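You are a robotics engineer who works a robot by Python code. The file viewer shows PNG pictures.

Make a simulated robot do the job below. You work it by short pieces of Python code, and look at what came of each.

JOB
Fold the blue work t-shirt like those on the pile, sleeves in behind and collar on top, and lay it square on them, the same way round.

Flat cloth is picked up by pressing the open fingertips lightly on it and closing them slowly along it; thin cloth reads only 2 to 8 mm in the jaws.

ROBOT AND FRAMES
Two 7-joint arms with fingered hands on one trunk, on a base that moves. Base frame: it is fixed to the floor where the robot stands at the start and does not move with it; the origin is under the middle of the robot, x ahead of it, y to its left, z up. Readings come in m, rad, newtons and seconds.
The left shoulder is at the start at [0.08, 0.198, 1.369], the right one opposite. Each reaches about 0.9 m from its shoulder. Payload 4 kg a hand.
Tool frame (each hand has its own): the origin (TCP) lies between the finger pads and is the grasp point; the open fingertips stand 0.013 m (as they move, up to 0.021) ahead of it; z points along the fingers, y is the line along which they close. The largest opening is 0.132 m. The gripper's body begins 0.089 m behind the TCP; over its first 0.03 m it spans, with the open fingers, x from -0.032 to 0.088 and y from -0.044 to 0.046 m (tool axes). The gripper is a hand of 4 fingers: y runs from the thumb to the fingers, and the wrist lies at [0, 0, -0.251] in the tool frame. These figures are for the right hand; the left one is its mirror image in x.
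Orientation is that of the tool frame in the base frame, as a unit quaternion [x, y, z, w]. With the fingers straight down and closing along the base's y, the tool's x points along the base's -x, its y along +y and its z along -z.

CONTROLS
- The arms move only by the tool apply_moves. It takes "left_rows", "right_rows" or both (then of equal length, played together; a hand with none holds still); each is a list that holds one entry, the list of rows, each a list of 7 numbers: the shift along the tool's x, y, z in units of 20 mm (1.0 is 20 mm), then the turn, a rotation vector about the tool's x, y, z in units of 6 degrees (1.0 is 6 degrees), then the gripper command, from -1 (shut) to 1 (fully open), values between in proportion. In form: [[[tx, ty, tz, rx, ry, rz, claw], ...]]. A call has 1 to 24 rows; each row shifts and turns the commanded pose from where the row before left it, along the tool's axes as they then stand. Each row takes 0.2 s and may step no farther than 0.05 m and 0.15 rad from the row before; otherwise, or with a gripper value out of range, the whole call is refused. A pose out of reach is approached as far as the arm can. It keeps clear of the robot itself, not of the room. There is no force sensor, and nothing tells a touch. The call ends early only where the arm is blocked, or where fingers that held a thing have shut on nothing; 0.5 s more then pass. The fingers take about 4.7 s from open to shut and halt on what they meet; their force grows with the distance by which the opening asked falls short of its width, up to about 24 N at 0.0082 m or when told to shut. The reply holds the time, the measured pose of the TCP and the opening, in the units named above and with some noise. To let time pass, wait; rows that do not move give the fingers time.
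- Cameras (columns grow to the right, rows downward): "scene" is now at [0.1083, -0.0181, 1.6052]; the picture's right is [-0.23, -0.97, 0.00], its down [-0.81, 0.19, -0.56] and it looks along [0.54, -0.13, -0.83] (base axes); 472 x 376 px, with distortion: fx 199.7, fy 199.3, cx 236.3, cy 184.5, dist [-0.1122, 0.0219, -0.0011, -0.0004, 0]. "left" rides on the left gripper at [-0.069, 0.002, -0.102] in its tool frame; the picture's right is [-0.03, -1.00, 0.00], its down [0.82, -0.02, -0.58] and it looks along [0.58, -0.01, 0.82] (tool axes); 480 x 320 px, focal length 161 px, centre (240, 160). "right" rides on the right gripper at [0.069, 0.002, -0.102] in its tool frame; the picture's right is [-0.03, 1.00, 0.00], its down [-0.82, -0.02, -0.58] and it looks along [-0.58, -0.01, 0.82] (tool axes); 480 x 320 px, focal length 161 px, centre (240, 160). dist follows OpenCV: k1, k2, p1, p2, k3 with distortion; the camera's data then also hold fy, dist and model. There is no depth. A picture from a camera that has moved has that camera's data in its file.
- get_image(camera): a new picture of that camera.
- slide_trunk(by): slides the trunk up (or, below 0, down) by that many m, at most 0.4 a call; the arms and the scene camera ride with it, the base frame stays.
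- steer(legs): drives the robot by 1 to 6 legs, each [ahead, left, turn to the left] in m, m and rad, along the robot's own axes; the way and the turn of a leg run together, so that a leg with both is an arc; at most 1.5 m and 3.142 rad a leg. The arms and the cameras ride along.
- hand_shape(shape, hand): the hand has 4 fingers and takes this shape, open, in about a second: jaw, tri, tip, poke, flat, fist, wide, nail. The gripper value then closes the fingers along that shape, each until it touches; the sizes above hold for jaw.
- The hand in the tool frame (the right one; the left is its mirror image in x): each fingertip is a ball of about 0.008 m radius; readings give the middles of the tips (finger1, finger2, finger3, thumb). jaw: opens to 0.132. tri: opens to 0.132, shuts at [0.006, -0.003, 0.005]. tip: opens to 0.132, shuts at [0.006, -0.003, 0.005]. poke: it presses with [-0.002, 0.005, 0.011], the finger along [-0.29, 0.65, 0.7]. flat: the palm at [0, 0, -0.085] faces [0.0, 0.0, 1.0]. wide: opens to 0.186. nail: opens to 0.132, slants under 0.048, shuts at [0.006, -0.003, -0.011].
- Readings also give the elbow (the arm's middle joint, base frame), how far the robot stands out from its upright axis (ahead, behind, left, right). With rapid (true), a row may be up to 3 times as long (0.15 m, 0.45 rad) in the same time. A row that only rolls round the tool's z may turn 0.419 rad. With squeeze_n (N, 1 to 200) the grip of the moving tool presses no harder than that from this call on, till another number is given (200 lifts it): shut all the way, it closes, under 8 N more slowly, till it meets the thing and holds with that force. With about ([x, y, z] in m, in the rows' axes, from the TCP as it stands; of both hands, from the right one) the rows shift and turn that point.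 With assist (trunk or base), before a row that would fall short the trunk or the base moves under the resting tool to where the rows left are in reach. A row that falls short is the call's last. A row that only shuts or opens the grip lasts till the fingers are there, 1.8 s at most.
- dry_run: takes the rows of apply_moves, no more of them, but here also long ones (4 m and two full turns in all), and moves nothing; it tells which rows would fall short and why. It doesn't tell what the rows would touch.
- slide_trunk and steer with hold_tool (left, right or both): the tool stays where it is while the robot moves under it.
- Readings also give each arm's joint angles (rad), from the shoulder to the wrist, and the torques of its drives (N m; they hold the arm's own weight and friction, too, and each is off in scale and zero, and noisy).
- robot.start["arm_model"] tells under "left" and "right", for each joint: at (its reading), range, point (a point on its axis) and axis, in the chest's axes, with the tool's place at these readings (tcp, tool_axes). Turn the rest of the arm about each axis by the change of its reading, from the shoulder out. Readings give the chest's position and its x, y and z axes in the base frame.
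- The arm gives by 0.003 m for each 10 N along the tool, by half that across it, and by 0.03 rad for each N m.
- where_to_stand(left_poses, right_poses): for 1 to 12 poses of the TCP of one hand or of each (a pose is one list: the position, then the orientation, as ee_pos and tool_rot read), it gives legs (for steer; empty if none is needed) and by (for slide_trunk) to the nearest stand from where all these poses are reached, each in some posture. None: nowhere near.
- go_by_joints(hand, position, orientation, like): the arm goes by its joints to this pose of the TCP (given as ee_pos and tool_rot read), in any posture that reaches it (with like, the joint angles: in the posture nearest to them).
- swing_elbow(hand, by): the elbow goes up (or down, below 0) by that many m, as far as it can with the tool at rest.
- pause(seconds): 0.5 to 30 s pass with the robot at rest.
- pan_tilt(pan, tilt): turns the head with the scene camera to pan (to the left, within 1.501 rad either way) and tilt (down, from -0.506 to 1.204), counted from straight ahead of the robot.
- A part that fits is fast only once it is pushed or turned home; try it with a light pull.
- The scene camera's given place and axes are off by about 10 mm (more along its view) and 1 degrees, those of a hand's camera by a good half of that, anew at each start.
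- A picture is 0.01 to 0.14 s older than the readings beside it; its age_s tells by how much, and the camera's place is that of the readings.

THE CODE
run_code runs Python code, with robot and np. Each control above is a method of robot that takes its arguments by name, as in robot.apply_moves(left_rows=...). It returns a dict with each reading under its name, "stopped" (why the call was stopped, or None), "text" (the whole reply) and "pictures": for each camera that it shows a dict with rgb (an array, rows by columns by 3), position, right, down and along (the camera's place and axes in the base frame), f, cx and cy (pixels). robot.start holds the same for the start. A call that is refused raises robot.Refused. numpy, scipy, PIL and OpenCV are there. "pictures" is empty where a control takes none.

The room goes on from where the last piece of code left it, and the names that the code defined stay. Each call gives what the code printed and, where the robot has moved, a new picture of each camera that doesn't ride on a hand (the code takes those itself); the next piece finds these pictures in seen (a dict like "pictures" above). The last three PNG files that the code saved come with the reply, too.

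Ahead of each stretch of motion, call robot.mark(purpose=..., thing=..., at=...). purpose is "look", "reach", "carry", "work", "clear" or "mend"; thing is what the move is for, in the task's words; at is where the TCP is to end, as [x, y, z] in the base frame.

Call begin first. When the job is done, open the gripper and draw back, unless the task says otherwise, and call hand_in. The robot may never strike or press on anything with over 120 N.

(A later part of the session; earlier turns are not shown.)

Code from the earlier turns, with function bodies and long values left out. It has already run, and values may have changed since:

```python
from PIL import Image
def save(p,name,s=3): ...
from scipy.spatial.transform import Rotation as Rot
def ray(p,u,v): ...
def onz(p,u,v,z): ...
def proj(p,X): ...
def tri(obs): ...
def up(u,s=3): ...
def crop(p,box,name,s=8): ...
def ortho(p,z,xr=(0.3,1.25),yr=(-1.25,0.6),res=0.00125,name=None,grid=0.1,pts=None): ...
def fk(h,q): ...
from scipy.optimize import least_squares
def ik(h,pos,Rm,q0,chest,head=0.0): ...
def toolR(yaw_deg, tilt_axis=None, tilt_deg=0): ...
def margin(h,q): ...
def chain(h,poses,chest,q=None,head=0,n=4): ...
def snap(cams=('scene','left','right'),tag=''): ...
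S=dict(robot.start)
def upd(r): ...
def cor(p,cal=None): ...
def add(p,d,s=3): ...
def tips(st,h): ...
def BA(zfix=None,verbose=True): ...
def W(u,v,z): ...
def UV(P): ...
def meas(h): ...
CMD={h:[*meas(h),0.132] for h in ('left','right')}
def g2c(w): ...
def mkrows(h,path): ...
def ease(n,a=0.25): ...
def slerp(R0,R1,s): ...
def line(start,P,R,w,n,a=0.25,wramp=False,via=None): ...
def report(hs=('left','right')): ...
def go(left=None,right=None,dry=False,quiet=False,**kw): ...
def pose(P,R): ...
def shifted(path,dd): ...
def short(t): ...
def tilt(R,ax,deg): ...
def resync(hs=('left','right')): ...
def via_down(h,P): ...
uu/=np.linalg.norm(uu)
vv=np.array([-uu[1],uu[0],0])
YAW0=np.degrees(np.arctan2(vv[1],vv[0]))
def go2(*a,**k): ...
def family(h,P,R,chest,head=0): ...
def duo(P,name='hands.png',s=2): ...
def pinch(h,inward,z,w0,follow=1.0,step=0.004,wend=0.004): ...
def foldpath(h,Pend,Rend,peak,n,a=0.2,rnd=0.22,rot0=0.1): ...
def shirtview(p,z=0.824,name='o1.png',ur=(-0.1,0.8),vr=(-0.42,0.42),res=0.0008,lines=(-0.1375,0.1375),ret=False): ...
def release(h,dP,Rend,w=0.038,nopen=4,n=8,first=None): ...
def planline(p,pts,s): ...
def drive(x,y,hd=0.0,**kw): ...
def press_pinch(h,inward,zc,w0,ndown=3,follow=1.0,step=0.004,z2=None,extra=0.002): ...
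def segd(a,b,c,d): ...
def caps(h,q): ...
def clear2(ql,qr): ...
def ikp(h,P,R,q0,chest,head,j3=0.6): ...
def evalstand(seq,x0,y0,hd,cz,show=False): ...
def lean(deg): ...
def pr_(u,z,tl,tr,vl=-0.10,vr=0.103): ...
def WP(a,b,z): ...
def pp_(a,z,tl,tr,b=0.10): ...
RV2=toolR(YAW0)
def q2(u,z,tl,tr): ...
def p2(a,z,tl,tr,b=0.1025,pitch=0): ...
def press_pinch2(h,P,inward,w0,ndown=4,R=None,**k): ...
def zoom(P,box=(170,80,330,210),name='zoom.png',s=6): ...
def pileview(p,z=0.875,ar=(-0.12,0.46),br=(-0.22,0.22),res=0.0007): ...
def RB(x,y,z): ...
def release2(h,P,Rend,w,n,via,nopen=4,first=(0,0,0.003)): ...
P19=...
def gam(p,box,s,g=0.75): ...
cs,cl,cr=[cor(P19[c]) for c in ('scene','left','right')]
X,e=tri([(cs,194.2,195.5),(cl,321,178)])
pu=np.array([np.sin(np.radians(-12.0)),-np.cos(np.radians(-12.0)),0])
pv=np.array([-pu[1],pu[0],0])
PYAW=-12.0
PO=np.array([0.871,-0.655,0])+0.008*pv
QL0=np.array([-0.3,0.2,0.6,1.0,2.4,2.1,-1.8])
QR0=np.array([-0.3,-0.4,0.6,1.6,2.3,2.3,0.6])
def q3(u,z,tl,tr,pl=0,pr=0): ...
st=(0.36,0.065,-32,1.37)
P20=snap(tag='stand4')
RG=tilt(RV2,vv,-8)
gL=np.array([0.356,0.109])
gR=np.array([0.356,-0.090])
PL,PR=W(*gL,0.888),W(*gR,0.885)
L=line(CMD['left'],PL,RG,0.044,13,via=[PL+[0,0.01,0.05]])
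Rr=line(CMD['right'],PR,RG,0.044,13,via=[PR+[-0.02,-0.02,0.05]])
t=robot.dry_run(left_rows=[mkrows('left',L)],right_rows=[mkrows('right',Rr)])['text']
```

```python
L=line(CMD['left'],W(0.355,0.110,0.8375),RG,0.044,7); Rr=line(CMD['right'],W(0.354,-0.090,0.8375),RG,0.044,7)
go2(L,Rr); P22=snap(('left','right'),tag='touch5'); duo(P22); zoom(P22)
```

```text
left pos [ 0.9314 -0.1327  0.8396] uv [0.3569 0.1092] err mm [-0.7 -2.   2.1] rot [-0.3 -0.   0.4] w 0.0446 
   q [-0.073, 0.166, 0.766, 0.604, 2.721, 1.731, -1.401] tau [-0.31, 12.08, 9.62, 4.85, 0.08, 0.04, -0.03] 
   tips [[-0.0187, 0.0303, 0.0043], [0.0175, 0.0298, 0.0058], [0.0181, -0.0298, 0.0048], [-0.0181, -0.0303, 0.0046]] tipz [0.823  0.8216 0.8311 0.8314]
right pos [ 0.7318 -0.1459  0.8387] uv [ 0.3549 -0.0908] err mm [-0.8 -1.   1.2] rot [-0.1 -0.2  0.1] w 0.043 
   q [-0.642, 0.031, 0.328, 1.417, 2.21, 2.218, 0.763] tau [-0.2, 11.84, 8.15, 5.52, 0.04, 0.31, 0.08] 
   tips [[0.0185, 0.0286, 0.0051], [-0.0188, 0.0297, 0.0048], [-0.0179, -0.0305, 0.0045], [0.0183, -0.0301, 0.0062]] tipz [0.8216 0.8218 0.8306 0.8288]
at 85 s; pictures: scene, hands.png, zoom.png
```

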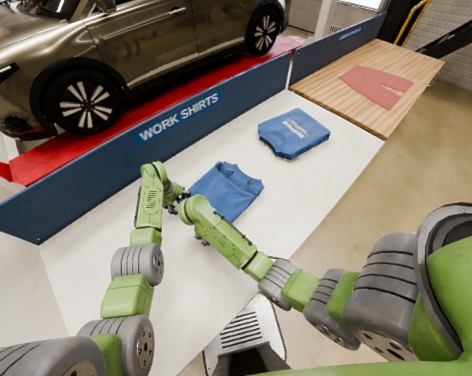

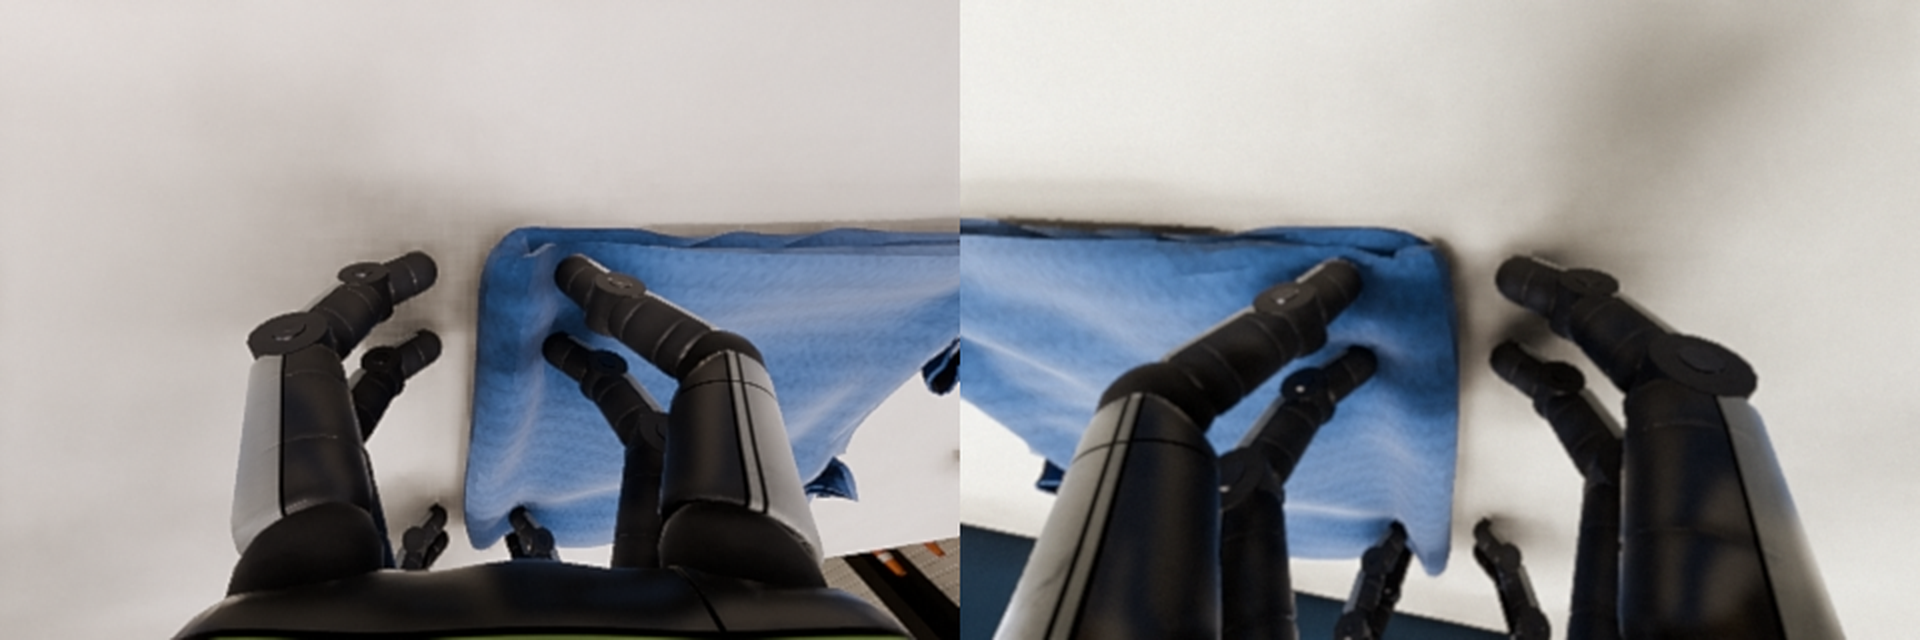

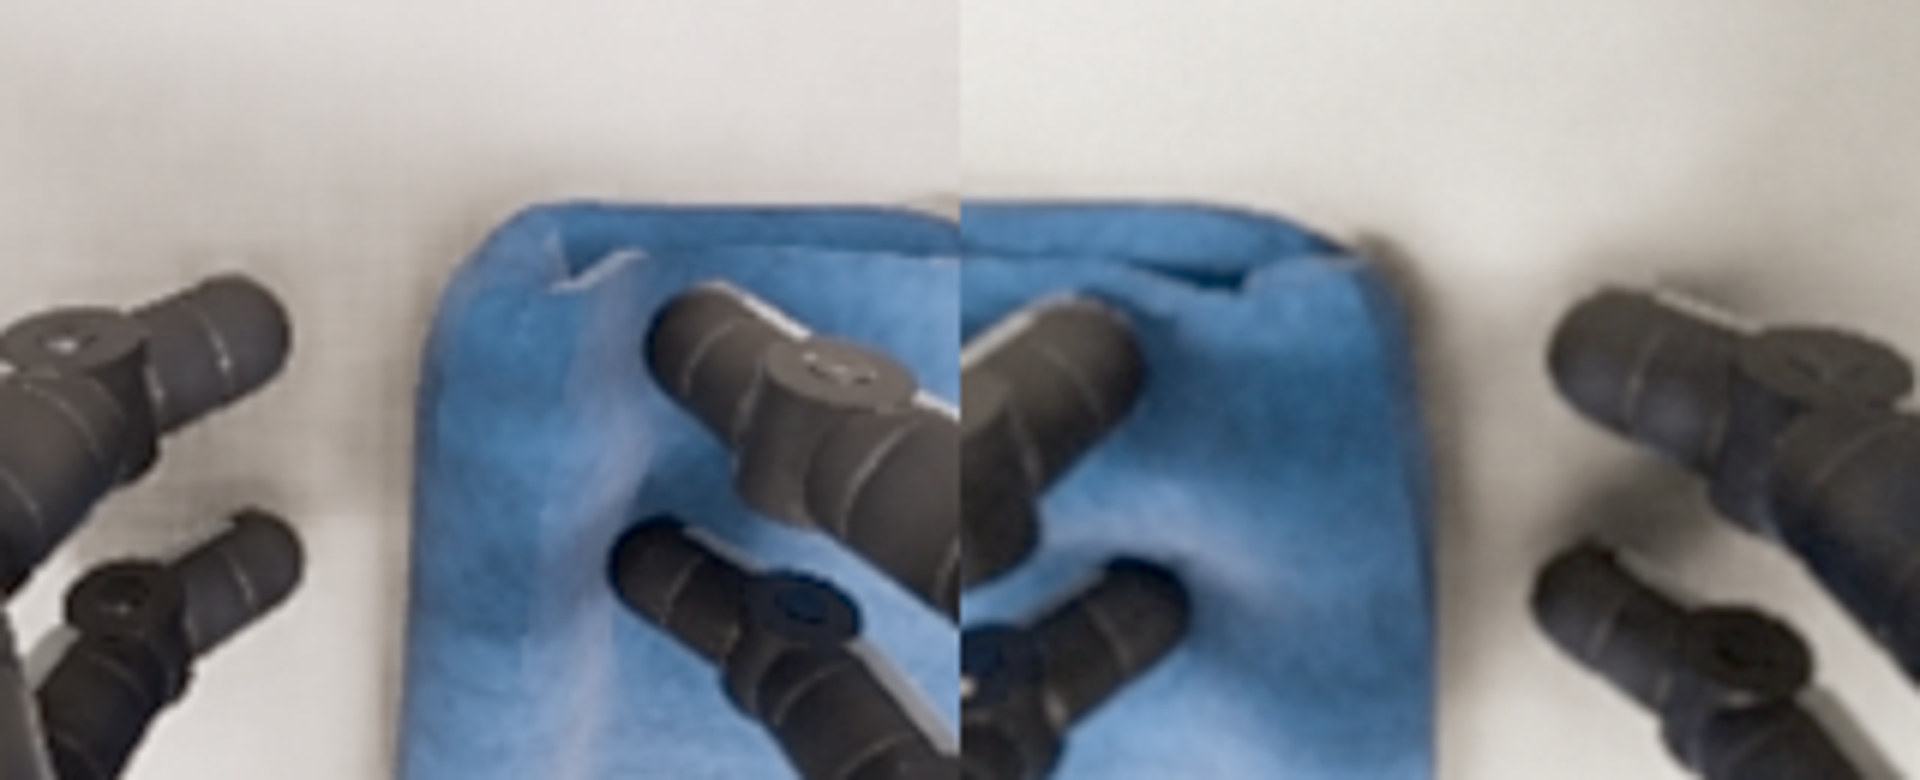

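```python
robot.mark(purpose='work',thing='grip the fold of the folded blue work t-shirt',at=[float(x) for x in W(0.372,0.110,0.838)])
L=press_pinch('left',uu,0.8375,0.044,ndown=1,follow=0.7,extra=0.001)[1:]; Rr=press_pinch('right',uu,0.837,0.044,ndown=1,follow=0.7,extra=0.001)[1:]
go2(L,Rr); P23=snap(('left','right'),tag='pinched5'); duo(P23); zoom(P23)
```

```text
left pos [ 0.9332 -0.1472  0.8398] uv [0.3715 0.1099] err mm [-0.  -1.1  2.3] rot [-0.2  0.1  0.5] w 0.017 
   q [-0.096, 0.229, 0.719, 0.571, 2.728, 1.71, -1.37] tau [-0.66, 12.31, 9.95, 4.87, 0.07, -0.16, -0.07] 
   tips [[-0.018, 0.0077, 0.0011], [0.018, 0.0105, 0.0015], [0.0183, -0.0101, 0.0017], [-0.0185, -0.0112, 0.0031]] tipz [0.8296 0.8289 0.8316 0.8303]
right pos [ 0.7333 -0.1602  0.8392] uv [ 0.3693 -0.0904] err mm [-0.4  0.1  2.2] rot [ 0.1 -0.   0.1] w 0.0166 
   q [-0.604, 0.033, 0.332, 1.415, 2.218, 2.21, 0.731] tau [0.59, 11.88, 7.32, 4.76, -0.24, 0.1, 0.06] 
   tips [[0.0182, 0.0092, 0.0023], [-0.018, 0.0094, 0.0031], [-0.018, -0.0097, 0.0034], [0.0175, -0.0121, 0.0033]] tipz [0.8276 0.8268 0.8292 0.8296]
at 90 s; pictures: scene, hands.png, zoom.png
```

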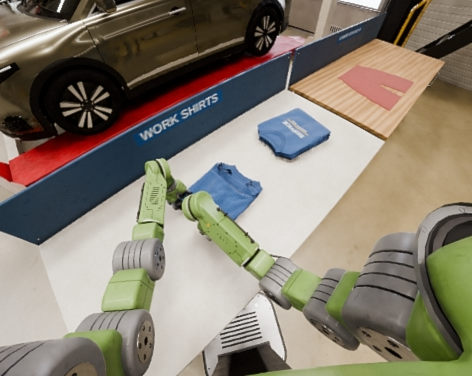

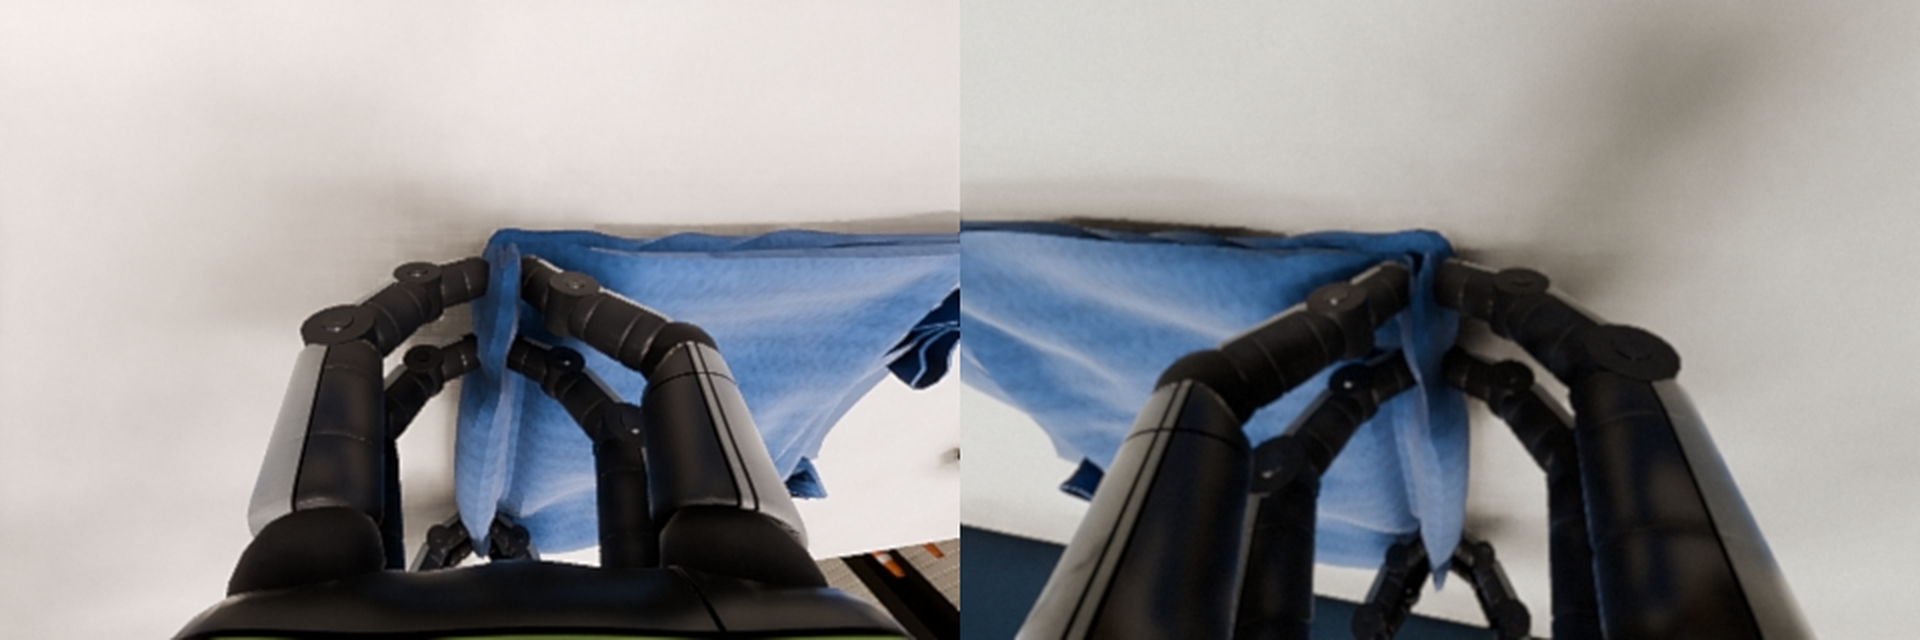

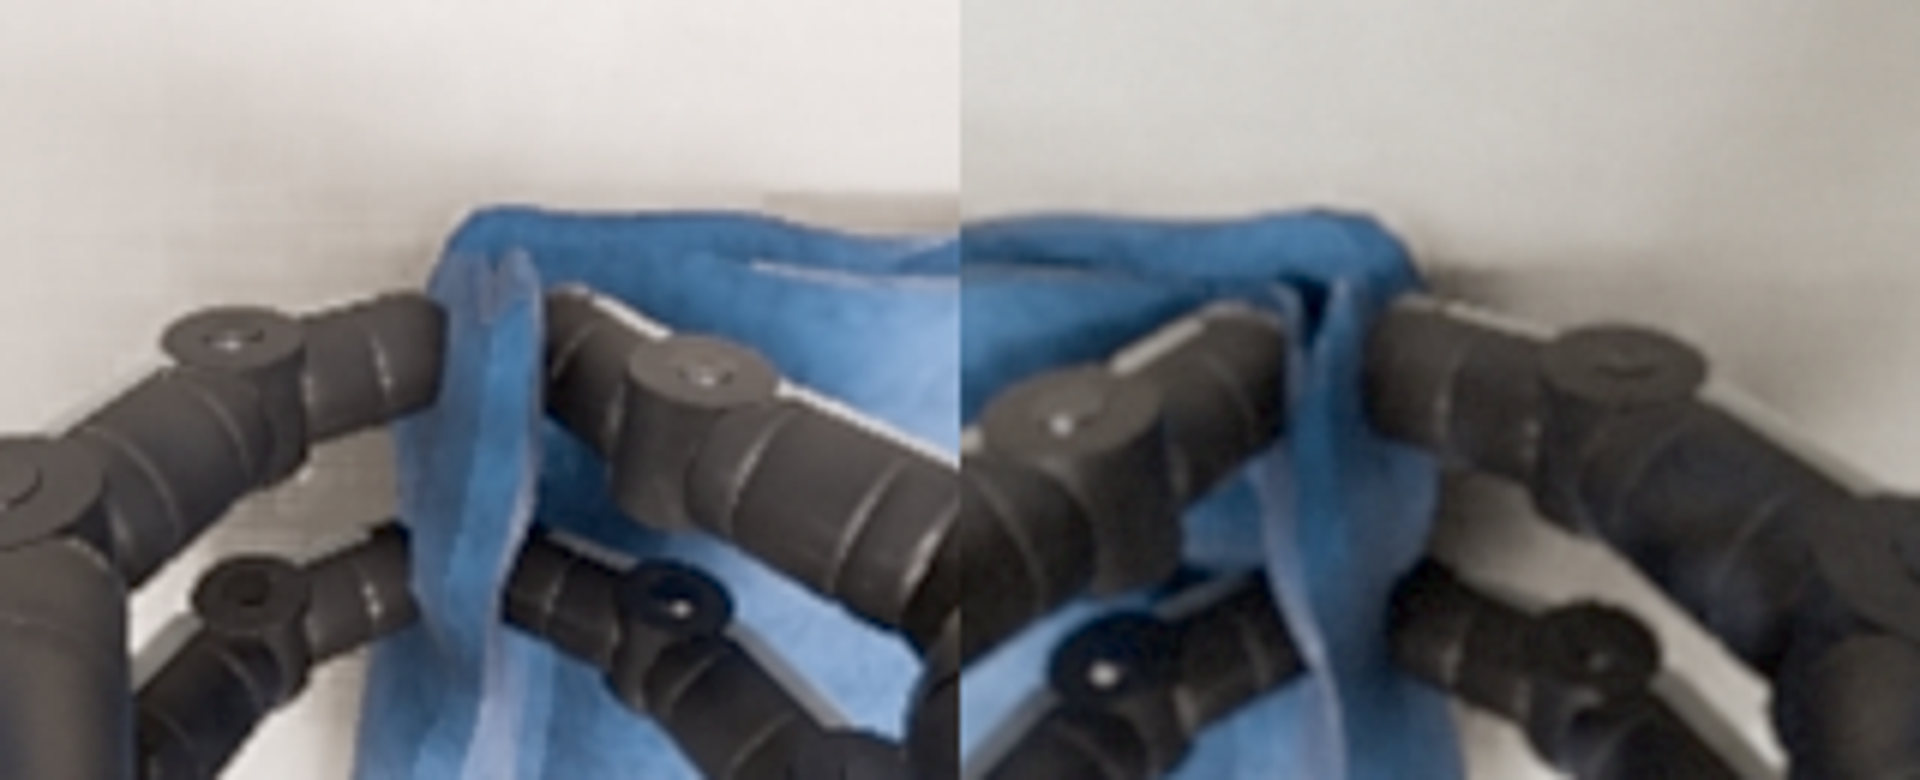

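```python
def frame(yaw):
    y=np.radians(yaw); return np.array([np.sin(y),-np.cos(y),0]),np.array([np.cos(y),np.sin(y),0])
def two(mid,yaw,tl,tr,pl,pr,half=0.101):
    a,b=frame(yaw); R=toolR(yaw); mid=np.array(mid)
    return ((mid+half*b,tilt(tilt(R,b,tl),a,pl)),(mid-half*b,tilt(tilt(R,b,tr),a,pr)))
def opt(mid,yaw,st,want=0,x0=(-20,-10,5,15),wl=1.0):
    ch=[st[0],st[1],st[3]]; hd=np.radians(st[2]); Rz=Rot.from_euler('z',hd).as_matrix()
    def tgt(o): return two(mid,yaw,*o)
    (Pl,Rl),(Pr,Rr_)=tgt(x0); ql,_=ikp('left',Pl,Rl,QL0,ch,hd); qr,_=ikp('right',Pr,Rr_,QR0,ch,hd)
    def f(x):
        res=[]; T=tgt(x[14:]*57.3)
        for h,q,(P,R) in (('left',x[:7],T[0]),('right',x[7:14],T[1])):
            p,Rq,pts,_=fk(h,q); res+=list((Rz@p+ch-P)*100)+list(Rot.from_matrix(Rz@Rq@R.T).as_rotvec()*30)+list(np.maximum(0,0.1-margin(h,q))*20)+[0.1*(q[2]-0.7),max(0,np.linalg.norm(p-0.251*Rq[:,2]-pts[1])-0.625)*100]
        res+=[max(0,0.04-clear2(x[:7],x[7:14]))*100]+list((x[14:16]-np.radians(want))*0.4*wl)+list(x[16:]*0.8)
        return np.array(res)
    s=least_squares(f,np.r_[ql,qr,np.radians(x0)],max_nfev=30); x=s.x
    print('  ',np.round(np.degrees(x[14:])),'cost',round(s.cost,2),'clr',round(clear2(x[:7],x[7:14]),3),np.round(x[:7],2),np.round(x[7:14],2)); return np.degrees(x[14:])
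A_=(0.3646,0.065,-31.6)
print('top at pick')
for mid,yaw in [([0.875,-0.22,1.14],-8),([0.87,-0.25,1.14],-12)]: opt(mid,yaw,(*A_,1.372))
for B_ in [(0.36,-0.38,-35),(0.35,-0.44,-38)]:
    print('B',B_); opt(WP(-0.03,0,1.195),-12,(*B_,1.425)); opt(WP(0.13,0,1.07),-12,(*B_,1.425))
for C_ in [(0.35,-0.62,-38),(0.35,-0.69,-38)]:
    print('C',C_); opt(WP(0.13,0,1.07),-12,(*C_,1.425)); opt(WP(0.335,0,0.905),-12,(*C_,1.425),want=25,x0=(0,10,0,0))
```

```text
top at pick
   [-0.  0.  0. 16.] cost 0.03 clr 0.056 [-0.22  1.05  0.65  0.14  2.29  2.32 -1.79] [-0.41 -0.24  1.56  0.99  1.95  2.76  0.37]
   [-2.  1.  1. 16.] cost 0.03 clr 0.058 [-0.26  1.17  0.46  0.19  2.37  2.23 -1.76] [-0.35 -0.24  1.56  0.99  1.96  2.76  0.39]
B (0.36, -0.38, -35)
   [-1.  7.  0.  9.] cost 0.01 clr 0.042 [-0.09  0.86  0.65  0.54  1.97  2.74 -2.25] [-0.51 -0.03  1.56  0.68  2.06  2.76  0.53]
   [-15.  -0.   8.   0.] cost 0.01 clr 0.056 [-0.26  0.94  0.36  0.37  2.76  1.69 -1.44] [-0.23  0.11  0.99  0.93  1.93  2.76  0.2 ]
B (0.35, -0.44, -38)
   [-17.   2.   1.   4.] cost 0.01 clr 0.04 [ 0.18  0.46  1.04  0.65  2.28  2.73 -2.32] [-0.73  0.22  1.49  0.4   1.95  2.76  0.65]
   [-8. -1.  1.  4.] cost 0.0 clr 0.04 [-0.15  0.85  0.47  0.4   2.58  1.99 -1.62] [-0.42  0.11  0.9   1.09  1.91  2.76  0.33]
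C (0.35, -0.62, -38)
   [-13.   5.   1.   5.] cost 0.01 clr 0.04 [ 0.16  0.27  0.68  1.14  2.28  2.64 -2.27] [-0.76  0.04  0.87  1.23  2.01  2.76  0.71]
   [-9. 23. 10.  0.] cost 0.04 clr 0.094 [-0.26  0.67  0.36  0.36  2.75  1.38 -1.26] [-0.13  0.12  0.57  0.94  2.76  2.18  0.53]
C (0.35, -0.69, -38)
   [-22.   9.   1.   2.] cost 0.01 clr 0.04 [ 0.37  0.04  0.94  1.08  2.48  2.61 -2.38] [-0.88  0.14  0.78  1.22  2.07  2.76  0.85]
   [ 6. 22.  5. -0.] cost 0.01 clr 0.074 [-0.24  0.7   0.48  0.13  2.54  1.57 -1.3 ] [-0.28  0.01  0.58  1.11  2.76  2.18  0.69]
at 90 s; pictures: none, as the robot has not moved
```

```python
for B_ in [(0.34,-0.58,-40),(0.32,-0.60,-50),(0.30,-0.56,-55)]:
    print('B',B_); opt(WP(0.0,0,1.195),-12,(*B_,1.425),x0=(-30,10,0,10)); opt(WP(0.16,0,1.05),-12,(*B_,1.425)); opt(WP(0.335,0,0.905),-12,(*B_,1.40),want=25,x0=(0,10,0,0))
def path2(keys,n,a=0.2,w=0.0):
    # keys: list of (mid, yaw, tl, tr, pl, pr) as Bezier control points
    K=[np.r_[k[0],k[1:]] for k in keys]; Ls=[];Rs=[]
    for s in ease(n,a):
        c=list(K)
        while len(c)>1: c=[c[j]+(c[j+1]-c[j])*s for j in range(len(c)-1)]
        k=c[0]; (Pl,Rl),(Pr,Rr_)=two(k[:3],*k[3:],half=HALF); Ls.append((Pl,Rl,w)); Rs.append((Pr,Rr_,w))
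    return Ls,Rs
HALF=0.1005
m0=(CMD['left'][0]+CMD['right'][0])/2; print(m0,np.linalg.norm(CMD['left'][0]-CMD['right'][0]))
K0=(m0,YAW0,-8,-8,0,0); K1=(m0+uu*0.035+[0,0,0.10],YAW0,-12,-8,0,0); K2=([0.85,-0.25,1.05],-2,-18,-8,4,10); K3=([0.865,-0.275,1.14],-7,-20,-8,8,20)
L,Rr=path2([K0,K1,K2,K3],20)
print(short(robot.dry_run(left_rows=[mkrows('left',L)],right_rows=[mkrows('right',Rr)])['text']))
```

```text
B (0.34, -0.58, -40)
   [-17.  17.  -2.  -0.] cost 0.02 clr 0.04 [ 0.44  0.27  1.56  0.17  2.37  2.65 -2.48] [-0.85  0.33  1.21  0.61  2.25  2.76  0.88]
   [-12.   2.   1.   4.] cost 0.0 clr 0.04 [ 0.08  0.4   0.62  0.95  2.44  2.38 -1.99] [-0.66  0.14  0.72  1.24  1.96  2.76  0.55]
   [-13.  24.  14.   0.] cost 0.05 clr 0.094 [-0.24  0.73  0.22  0.54  2.76  1.37 -1.26] [-0.11  0.27  0.56  0.8   2.74  2.22  0.45]
B (0.32, -0.6, -50)
   [-33.  24.  -2.  -7.] cost 0.05 clr 0.04 [ 0.85  0.23  1.56  0.13  2.65  2.67 -2.62] [-0.96  0.75  0.6   0.74  2.42  2.76  0.92]
   [-16.   3.   2.   3.] cost 0.01 clr 0.04 [ 0.38  0.28  0.62  1.14  2.45  2.48 -2.15] [-0.84  0.37  0.61  1.03  2.17  2.54  0.75]
   [-3. 18.  8. -1.] cost 0.03 clr 0.076 [-0.03  0.73  0.45  0.21  2.66  1.48 -1.3 ] [-0.39  0.48  0.47  0.61  2.76  2.03  0.63]
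B (0.3, -0.56, -55)
   [-17.  24.  -0.   1.] cost 0.02 clr 0.04 [ 0.77  0.3   1.55  0.13  2.4   2.6  -2.52] [-0.97  0.75  0.7   0.6   2.61  2.46  1.  ]
   [-17.   1.   2.   5.] cost 0.01 clr 0.04 [ 0.45  0.36  0.6   1.03  2.55  2.36 -2.05] [-0.86  0.51  0.57  0.85  2.29  2.33  0.82]
   [-10.   8.  11.   1.] cost 0.05 clr 0.057 [ 0.08  0.8   0.01  0.72  2.71  1.52 -1.36] [-0.5   0.72  0.44  0.25  2.76  1.7   0.77]
[ 0.8335 -0.1532  0.8373] 0.20000312497558637
every row is in reach
at 93 s; pictures: scene
```

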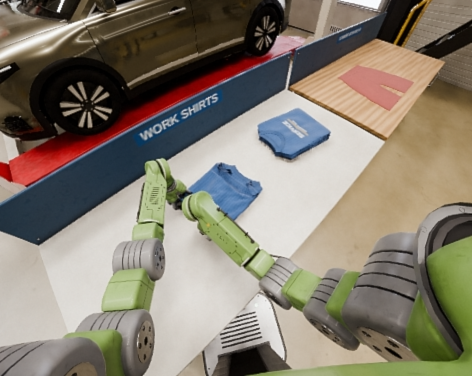

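```python
robot.mark(purpose='carry',thing='folded blue work t-shirt to the pile',at=[float(x) for x in WP(0.335,0.1,0.905)])
r=go2(L,Rr); print(S['chest position'],S['trunk travel left (down, up)'])
if not r.get('stopped'):
    upd(robot.slide_trunk(by=float(min(0.06,S['trunk travel left (down, up)'][1]-0.004)))); resync(); report(); print(S['chest position'])
P24=snap(tag='hang'); duo(P24); save(P24['scene'],'scene.png')
```

```text
left pos [ 0.9642 -0.2885  1.1401] uv [0.5147 0.1301] err mm [-0.6 -1.3  0.1] rot [-0.1  0.3  0.2] w 0.015 
   q [-0.206, 0.66, 0.92, 0.429, 2.637, 2.08, -1.602] tau [-0.22, 19.0, 12.09, 6.15, 0.05, -0.36, -0.08] 
   tips [[-0.018, 0.0077, 0.0011], [0.019, 0.0084, 0.003], [0.0172, -0.0105, 0.0026], [-0.0192, -0.0122, 0.0027]] tipz [1.1309 1.1239 1.1309 1.1363]
right pos [ 0.7641 -0.2636  1.1401] uv [ 0.4747 -0.0675] err mm [-1.1 -0.8  0.1] rot [0.1 0.2 0. ] w 0.016 
   q [-0.358, -0.183, 1.311, 1.299, 1.698, 2.882, 0.124] tau [0.32, 13.82, 11.08, 5.49, -0.06, 0.15, 0.07] 
   tips [[0.0184, 0.0071, 0.0015], [-0.018, 0.0094, 0.0031], [-0.018, -0.0097, 0.0034], [0.0175, -0.0121, 0.0033]] tipz [1.1236 1.1341 1.1363 1.1247]
[0.3637, 0.0626, 1.3736] [-0.783, 0.057]
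left pos [ 0.9647 -0.2885  1.1921] uv [0.5148 0.1306] err mm [0. 0. 0.] rot [0. 0. 0.] w 0.015 
   q [-0.206, 0.66, 0.922, 0.428, 2.637, 2.08, -1.602] tau [-0.2, 18.65, 12.79, 6.36, -0.02, -0.23, -0.12] 
   tips [[-0.018, 0.0077, 0.0011], [0.019, 0.0084, 0.003], [0.0172, -0.0105, 0.0026], [-0.0192, -0.0122, 0.0027]] tipz [1.1829 1.1759 1.1829 1.1883]
right pos [ 0.7648 -0.2637  1.1926] uv [ 0.4749 -0.0668] err mm [0. 0. 0.] rot [0. 0. 0.] w 0.016 
   q [-0.358, -0.188, 1.321, 1.288, 1.717, 2.861, 0.143] tau [0.0, 12.7, 11.57, 4.96, -0.2, 0.21, 0.08] 
   tips [[0.0184, 0.0071, 0.0015], [-0.018, 0.0094, 0.0031], [-0.018, -0.0097, 0.0034], [0.0175, -0.0121, 0.0033]] tipz [1.1761 1.1866 1.1888 1.1772]
[0.3642, 0.0623, 1.426]
at 101 s; pictures: scene, hands.png, scene.png
```

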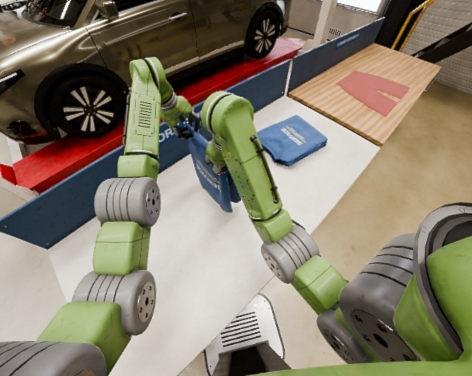

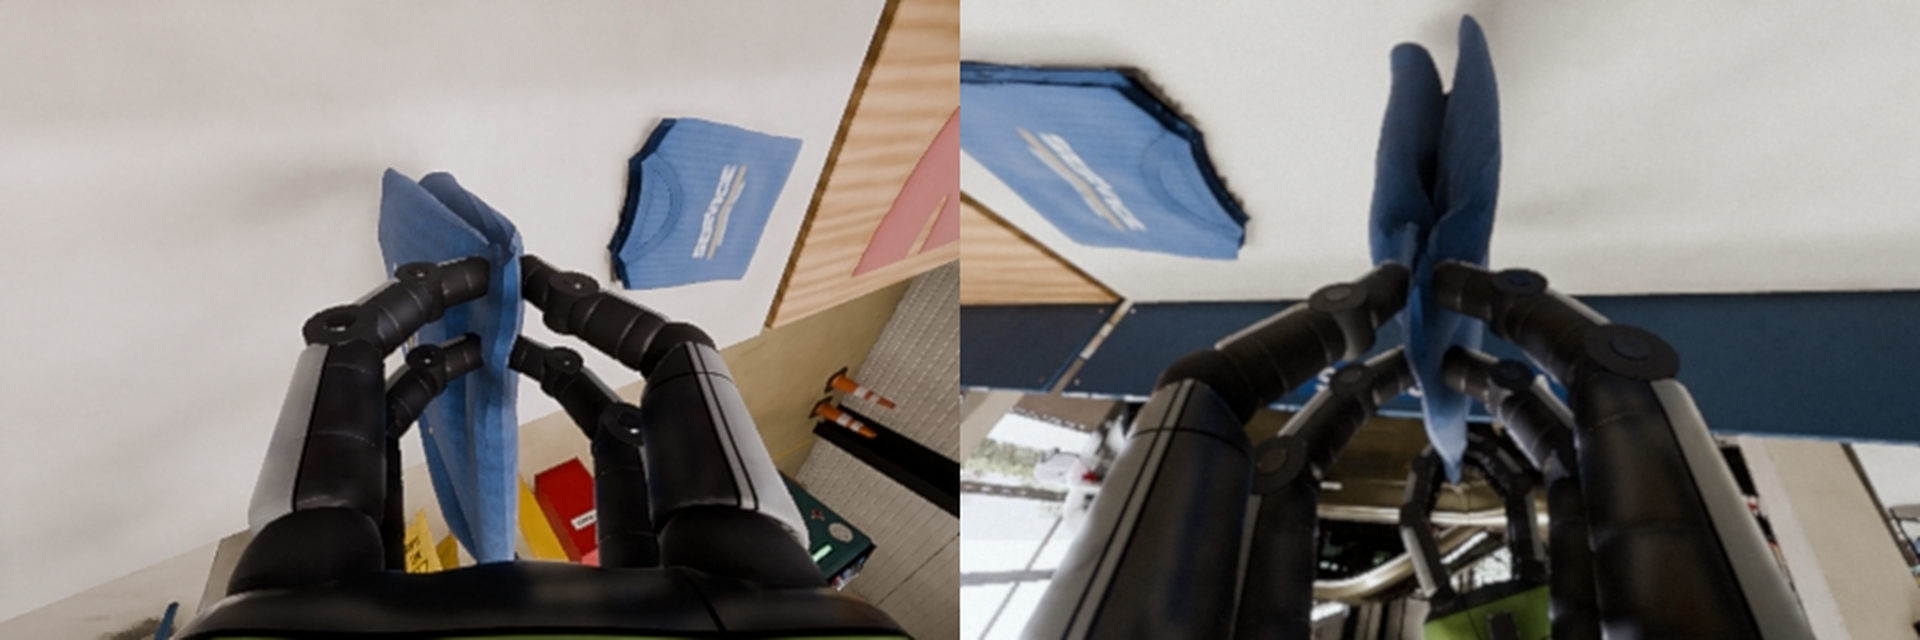

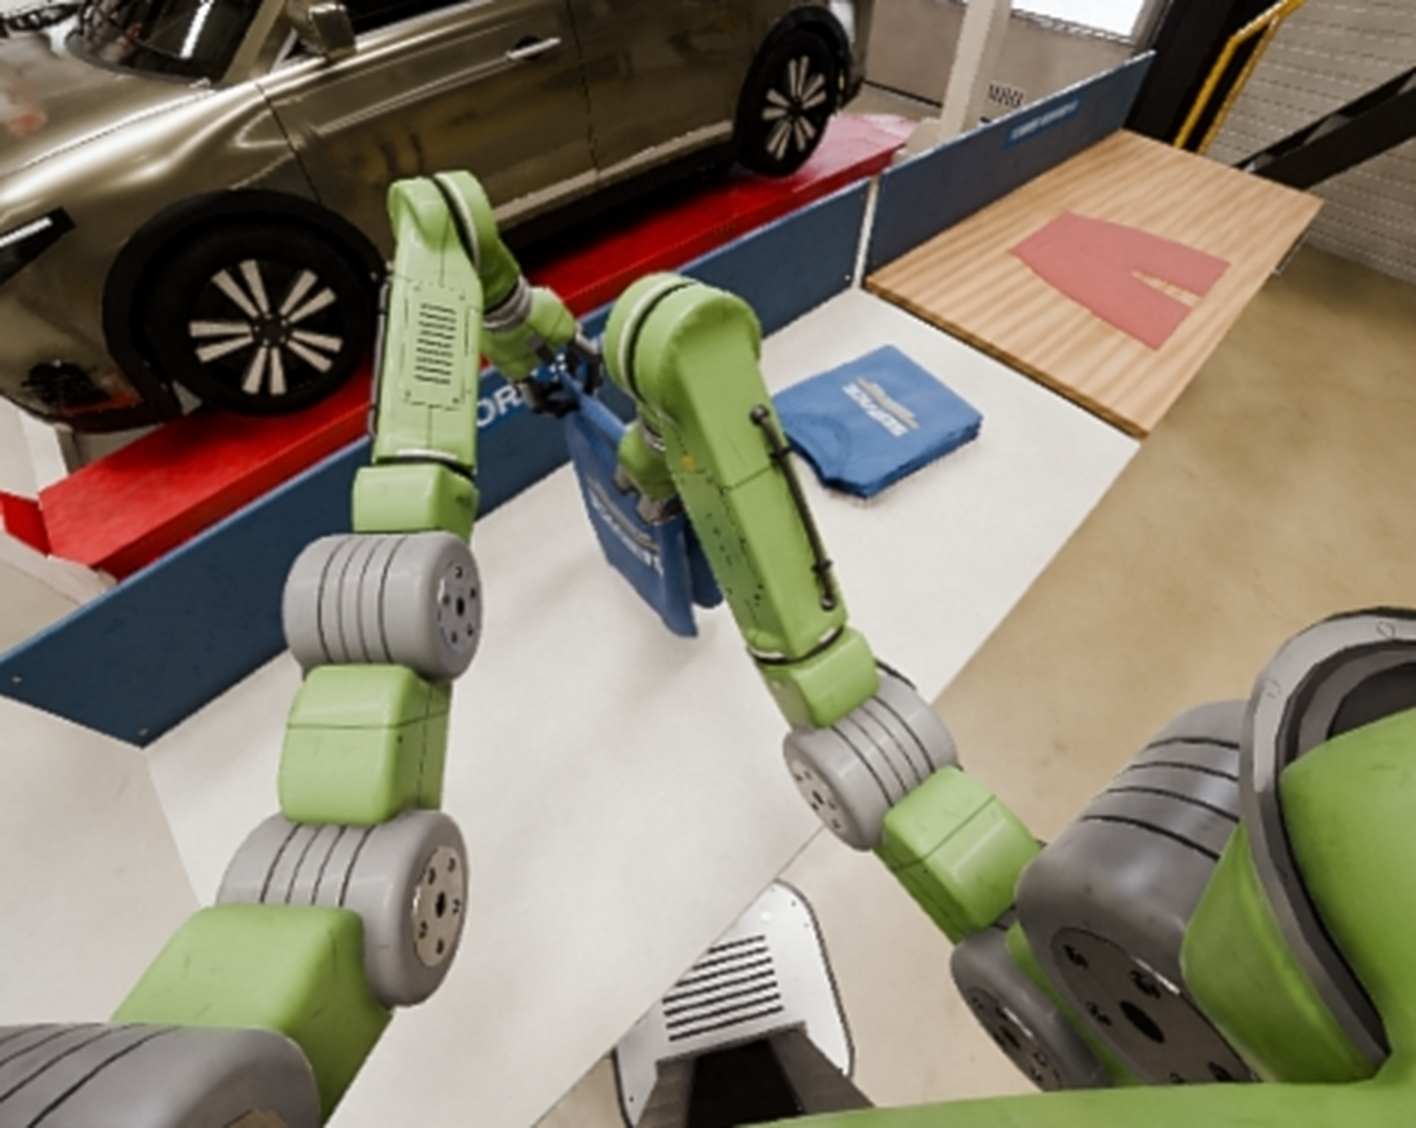

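```python
cs,cl,cr=[cor(P24[c]) for c in ('scene','left','right')]
def PA(X): d=np.array(X)-PO; return np.array([d@pu,d@pv,X[2]])
print('near shoulder',tri([(cs,up(692),up(635)),(cr,up(1467-960,2),up(14,2))]))
print('near hem',tri([(cs,up(712),up(606)),(cr,up(1405-960,2),up(43,2))]))
for n,o in dict(far_fold=[(cs,up(890),up(345)),(cl,up(803,2),up(139,2))],near_fold=[(cs,up(983),up(415)),(cl,up(741,2),up(279,2))],near_sh=[(cs,up(868),up(487)),(cl,up(627,2),up(288,2)),(cr,up(1120-960,2),up(84,2))],far_sh=[(cl,up(677,2),up(119,2)),(cr,up(1237-960,2),up(257,2))]).items():
    X,e=tri(o); print(n,X,PA(X),e)
Image.fromarray(np.vstack([np.hstack([pileview(P24['left'],0.877),pileview(P24['right'],0.877)]),np.hstack([pileview(P24['scene'],0.877),pileview(P20['scene'],0.877)])])).save('o2.png')
```

```text
near shoulder (array([ 0.7494, -0.2673,  0.8812]), [0.0032, 0.0032])
near hem (array([ 0.7594, -0.3222,  0.8861]), [0.0059, 0.0059])
far_fold [ 0.9458 -1.047   0.8659] [0.3679 0.1467 0.8659] [0.0008, 0.0008]
near_fold [ 0.6861 -0.9798  0.8738] [ 0.3561 -0.1213  0.8738] [0.0025, 0.0025]
near_sh [ 0.7434 -0.6816  0.8588] [ 0.0526 -0.1273  0.8588] [0.0049, 0.003, 0.0019]
far_sh [ 1.0121 -0.7371  0.8632] [0.051  0.1471 0.8632] [0.0006, 0.0006]
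at 101 s; pictures: o2.png
```

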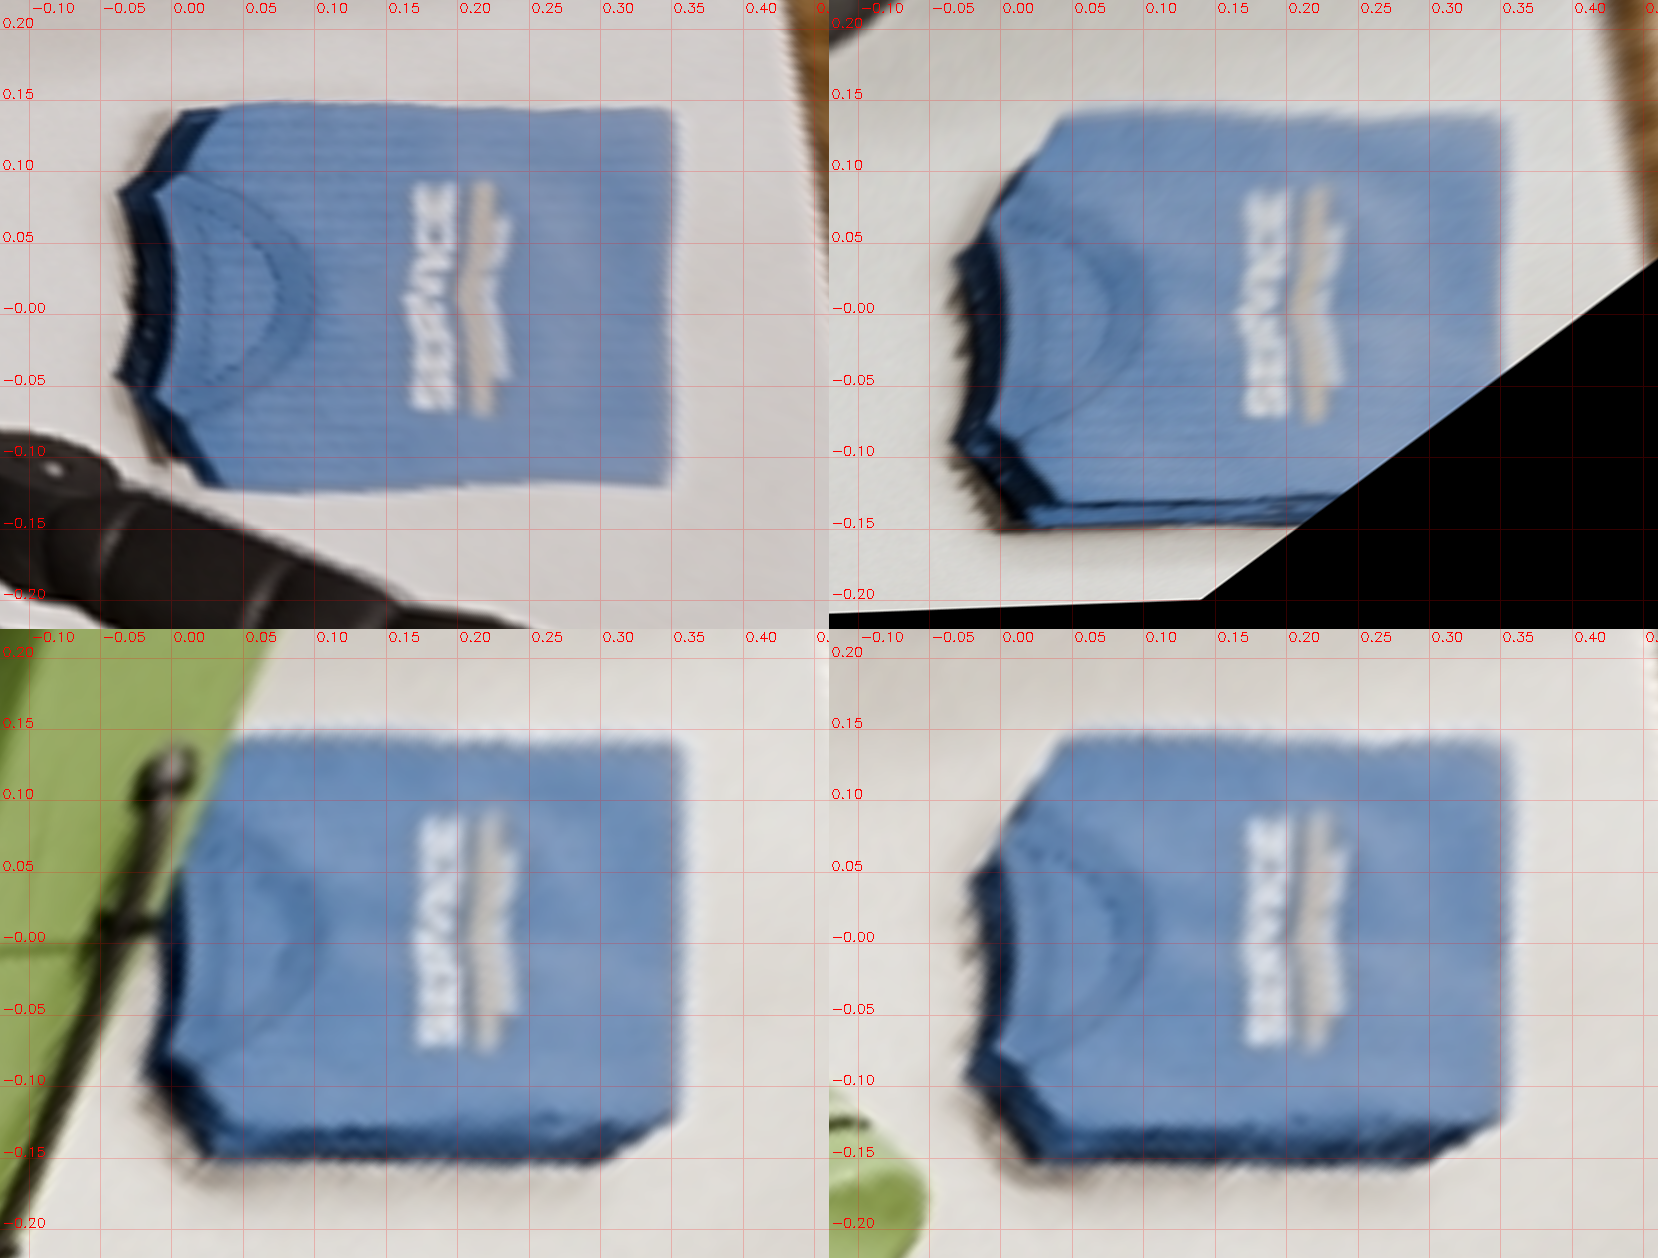

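```python
B0=0.009
def emulate(path,st):
    bx,by,bh=S['robot x, y, heading']; Rz=Rot.from_euler('z',bh-np.radians(st[2])).as_matrix()
    return [(Rz@(np.array(P)-[st[0],st[1],0])+[bx,by,0],Rz@R,w) for P,R,w in path]
for st in [(0.342,-0.66,-36),(0.342,-0.63,-36)]:
    print(st); opt(WP(0.06,B0,1.163),-12,(*st,1.425),x0=(-25,10,0,10)); opt(WP(0.20,B0,1.03),-12,(*st,1.425)); opt(WP(0.335,B0,0.905),-12,(*st,1.425),want=25,x0=(0,10,0,0))
    for (tl,tr,pl,pr),(el,er,epl) in [((-25,12,3,10),(0,20,6)),((-20,15,3,10),(-5,20,8))]:
        Ks=(WP(0.06,B0,1.163),-12,tl,tr,pl,pr); Ke=(WP(0.335,B0,0.905),-12,el,er,epl,0)
        Ka=([0.908,-0.277,1.163],-12,tl,tr,pl,pr)
        La,Ra=path2([Ka,Ka],1); Ld,Rd=path2([Ks,Ke],11,a=0); Ls,Rs=path2([Ks,Ks],1)
        Ls,Rs,Ld,Rd=[emulate(p,st) for p in (Ls,Rs,Ld,Rd)]
        L=line(CMD['left'],*La[0],2,a=0); Rr=line(CMD['right'],*Ra[0],2,a=0)
        L+=line(L[-1],*Ls[0],10,a=0)+Ld; Rr+=line(Rr[-1],*Rs[0],10,a=0)+Rd
        print(' ',tl,tr,el,er,short(robot.dry_run(left_rows=[mkrows('left',L)],right_rows=[mkrows('right',Rr)])['text']))
```

```text
(0.342, -0.66, -36)
   [-19.  16.  -1.   3.] cost 0.02 clr 0.04 [ 0.39  0.17  1.49  0.32  2.45  2.59 -2.45] [-0.85  0.21  1.09  0.92  2.21  2.76  0.93]
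   [-15.   2.   2.   4.] cost 0.01 clr 0.04 [ 0.08  0.31  0.61  1.03  2.54  2.31 -2.  ] [-0.7   0.09  0.66  1.34  2.01  2.69  0.71]
   [-5. 22.  9.  0.] cost 0.03 clr 0.085 [-0.25  0.67  0.41  0.3   2.7   1.42 -1.31] [-0.2   0.08  0.57  1.01  2.76  2.16  0.64]
  -25 12 0 20 every row is in reach
  -20 15 -5 20 every row is in reach
(0.342, -0.63, -36)
   [-12.  17.  -1.  -0.] cost 0.01 clr 0.04 [ 0.27  0.25  1.43  0.32  2.3   2.6  -2.4 ] [-0.77  0.18  1.21  0.76  2.26  2.75  0.88]
   [-14.   1.   2.   5.] cost 0.01 clr 0.04 [ 0.02  0.38  0.6   0.92  2.56  2.24 -1.91] [-0.64  0.08  0.68  1.33  1.99  2.69  0.64]
   [-10.  23.  13.  -0.] cost 0.05 clr 0.084 [-0.27  0.66  0.37  0.35  2.76  1.3  -1.26] [-0.13  0.15  0.55  0.93  2.76  2.17  0.57]
  -25 12 0 20 left hand would fall short: row 23 (row 23: the arm is stretched; short by 0.021 m and 0.017 rad; the last pose is in reach with the trunk moved by -0.05 m; with assist t
  -20 15 -5 20 every row is in reach
at 101 s; pictures: scene
```

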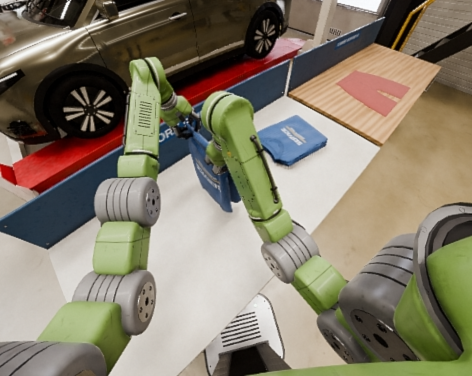

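```python
Kc=((CMD['left'][0]+CMD['right'][0])/2,-7,-20,-8,8,20); Ka=([0.905,-0.285,1.168],-12,-25,10,3,12)
La,Ra=path2([Ka,Ka],1); L=line(CMD['left'],*La[0],7); Rr=line(CMD['right'],*Ra[0],7)
t=robot.dry_run(left_rows=[mkrows('left',L)],right_rows=[mkrows('right',Rr)])['text']; print(short(t))
if 'every row' in t:
    r=go2(L,Rr)
    if not r.get('stopped'):
        drive(0.372,-0.225,np.radians(-36),hold_tool='both'); report()
        P25=snap(tag='hang2'); duo(P25)
```

```text
every row is in reach
left pos [ 1.0033 -0.3063  1.1687] uv [0.5355 0.1677] err mm [-0.  -0.4  0.7] rot [ 0.2 -0.4  0. ] w 0.0149 
   q [-0.129, 0.988, 0.48, 0.384, 2.869, 1.936, -1.682] tau [-0.54, 20.63, 12.94, 6.55, 0.35, -0.12, -0.06] 
   tips [[-0.018, 0.0077, 0.0011], [0.019, 0.0084, 0.003], [0.0172, -0.0105, 0.0026], [-0.0192, -0.0122, 0.0027]] tipz [1.1575 1.1534 1.1617 1.1645]
right pos [ 0.8061 -0.2642  1.1687] uv [ 0.4785 -0.0257] err mm [-0.6 -0.1  0.7] rot [-0.2 -0.1 -0.1] w 0.0152 
   q [-0.215, 0.068, 1.244, 0.941, 2.11, 2.817, 0.291] tau [-0.14, 16.24, 11.5, 5.93, 0.38, 0.36, 0.15] 
   tips [[0.0182, 0.0082, 0.0018], [-0.018, 0.0104, 0.004], [-0.018, -0.0097, 0.0034], [0.0184, -0.0109, 0.0032]] tipz [1.1565 1.1624 1.1596 1.1519]
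[0.3679, -0.2274, -0.63] [0.3717, -0.2253, 1.4261]
left pos [ 1.0046 -0.3054  1.1685] uv [0.5347 0.1691] err mm [0. 0. 0.] rot [0. 0. 0.] w 0.0149 
   q [0.449, 0.105, 1.337, 0.663, 2.487, 2.695, -2.525] tau [-0.68, 13.62, 11.8, 5.99, 0.51, 0.32, -0.1] 
   tips [[-0.018, 0.0077, 0.0011], [0.019, 0.0084, 0.003], [0.0172, -0.0105, 0.0026], [-0.0192, -0.0122, 0.0027]] tipz [1.1573 1.1532 1.1616 1.1643]
right pos [ 0.8072 -0.2632  1.1684] uv [ 0.4776 -0.0245] err mm [0. 0. 0.] rot [0. 0. 0.] w 0.015 
   q [-0.942, 0.183, 1.007, 1.122, 1.967, 2.786, 0.88] tau [0.28, 18.03, 11.18, 5.78, 0.29, 0.31, 0.09] 
   tips [[0.0182, 0.0082, 0.0018], [-0.018, 0.0104, 0.004], [-0.018, -0.0097, 0.0034], [0.0184, -0.0109, 0.0032]] tipz [1.1562 1.1621 1.1593 1.1516]
at 110 s; pictures: scene, hands.png
```

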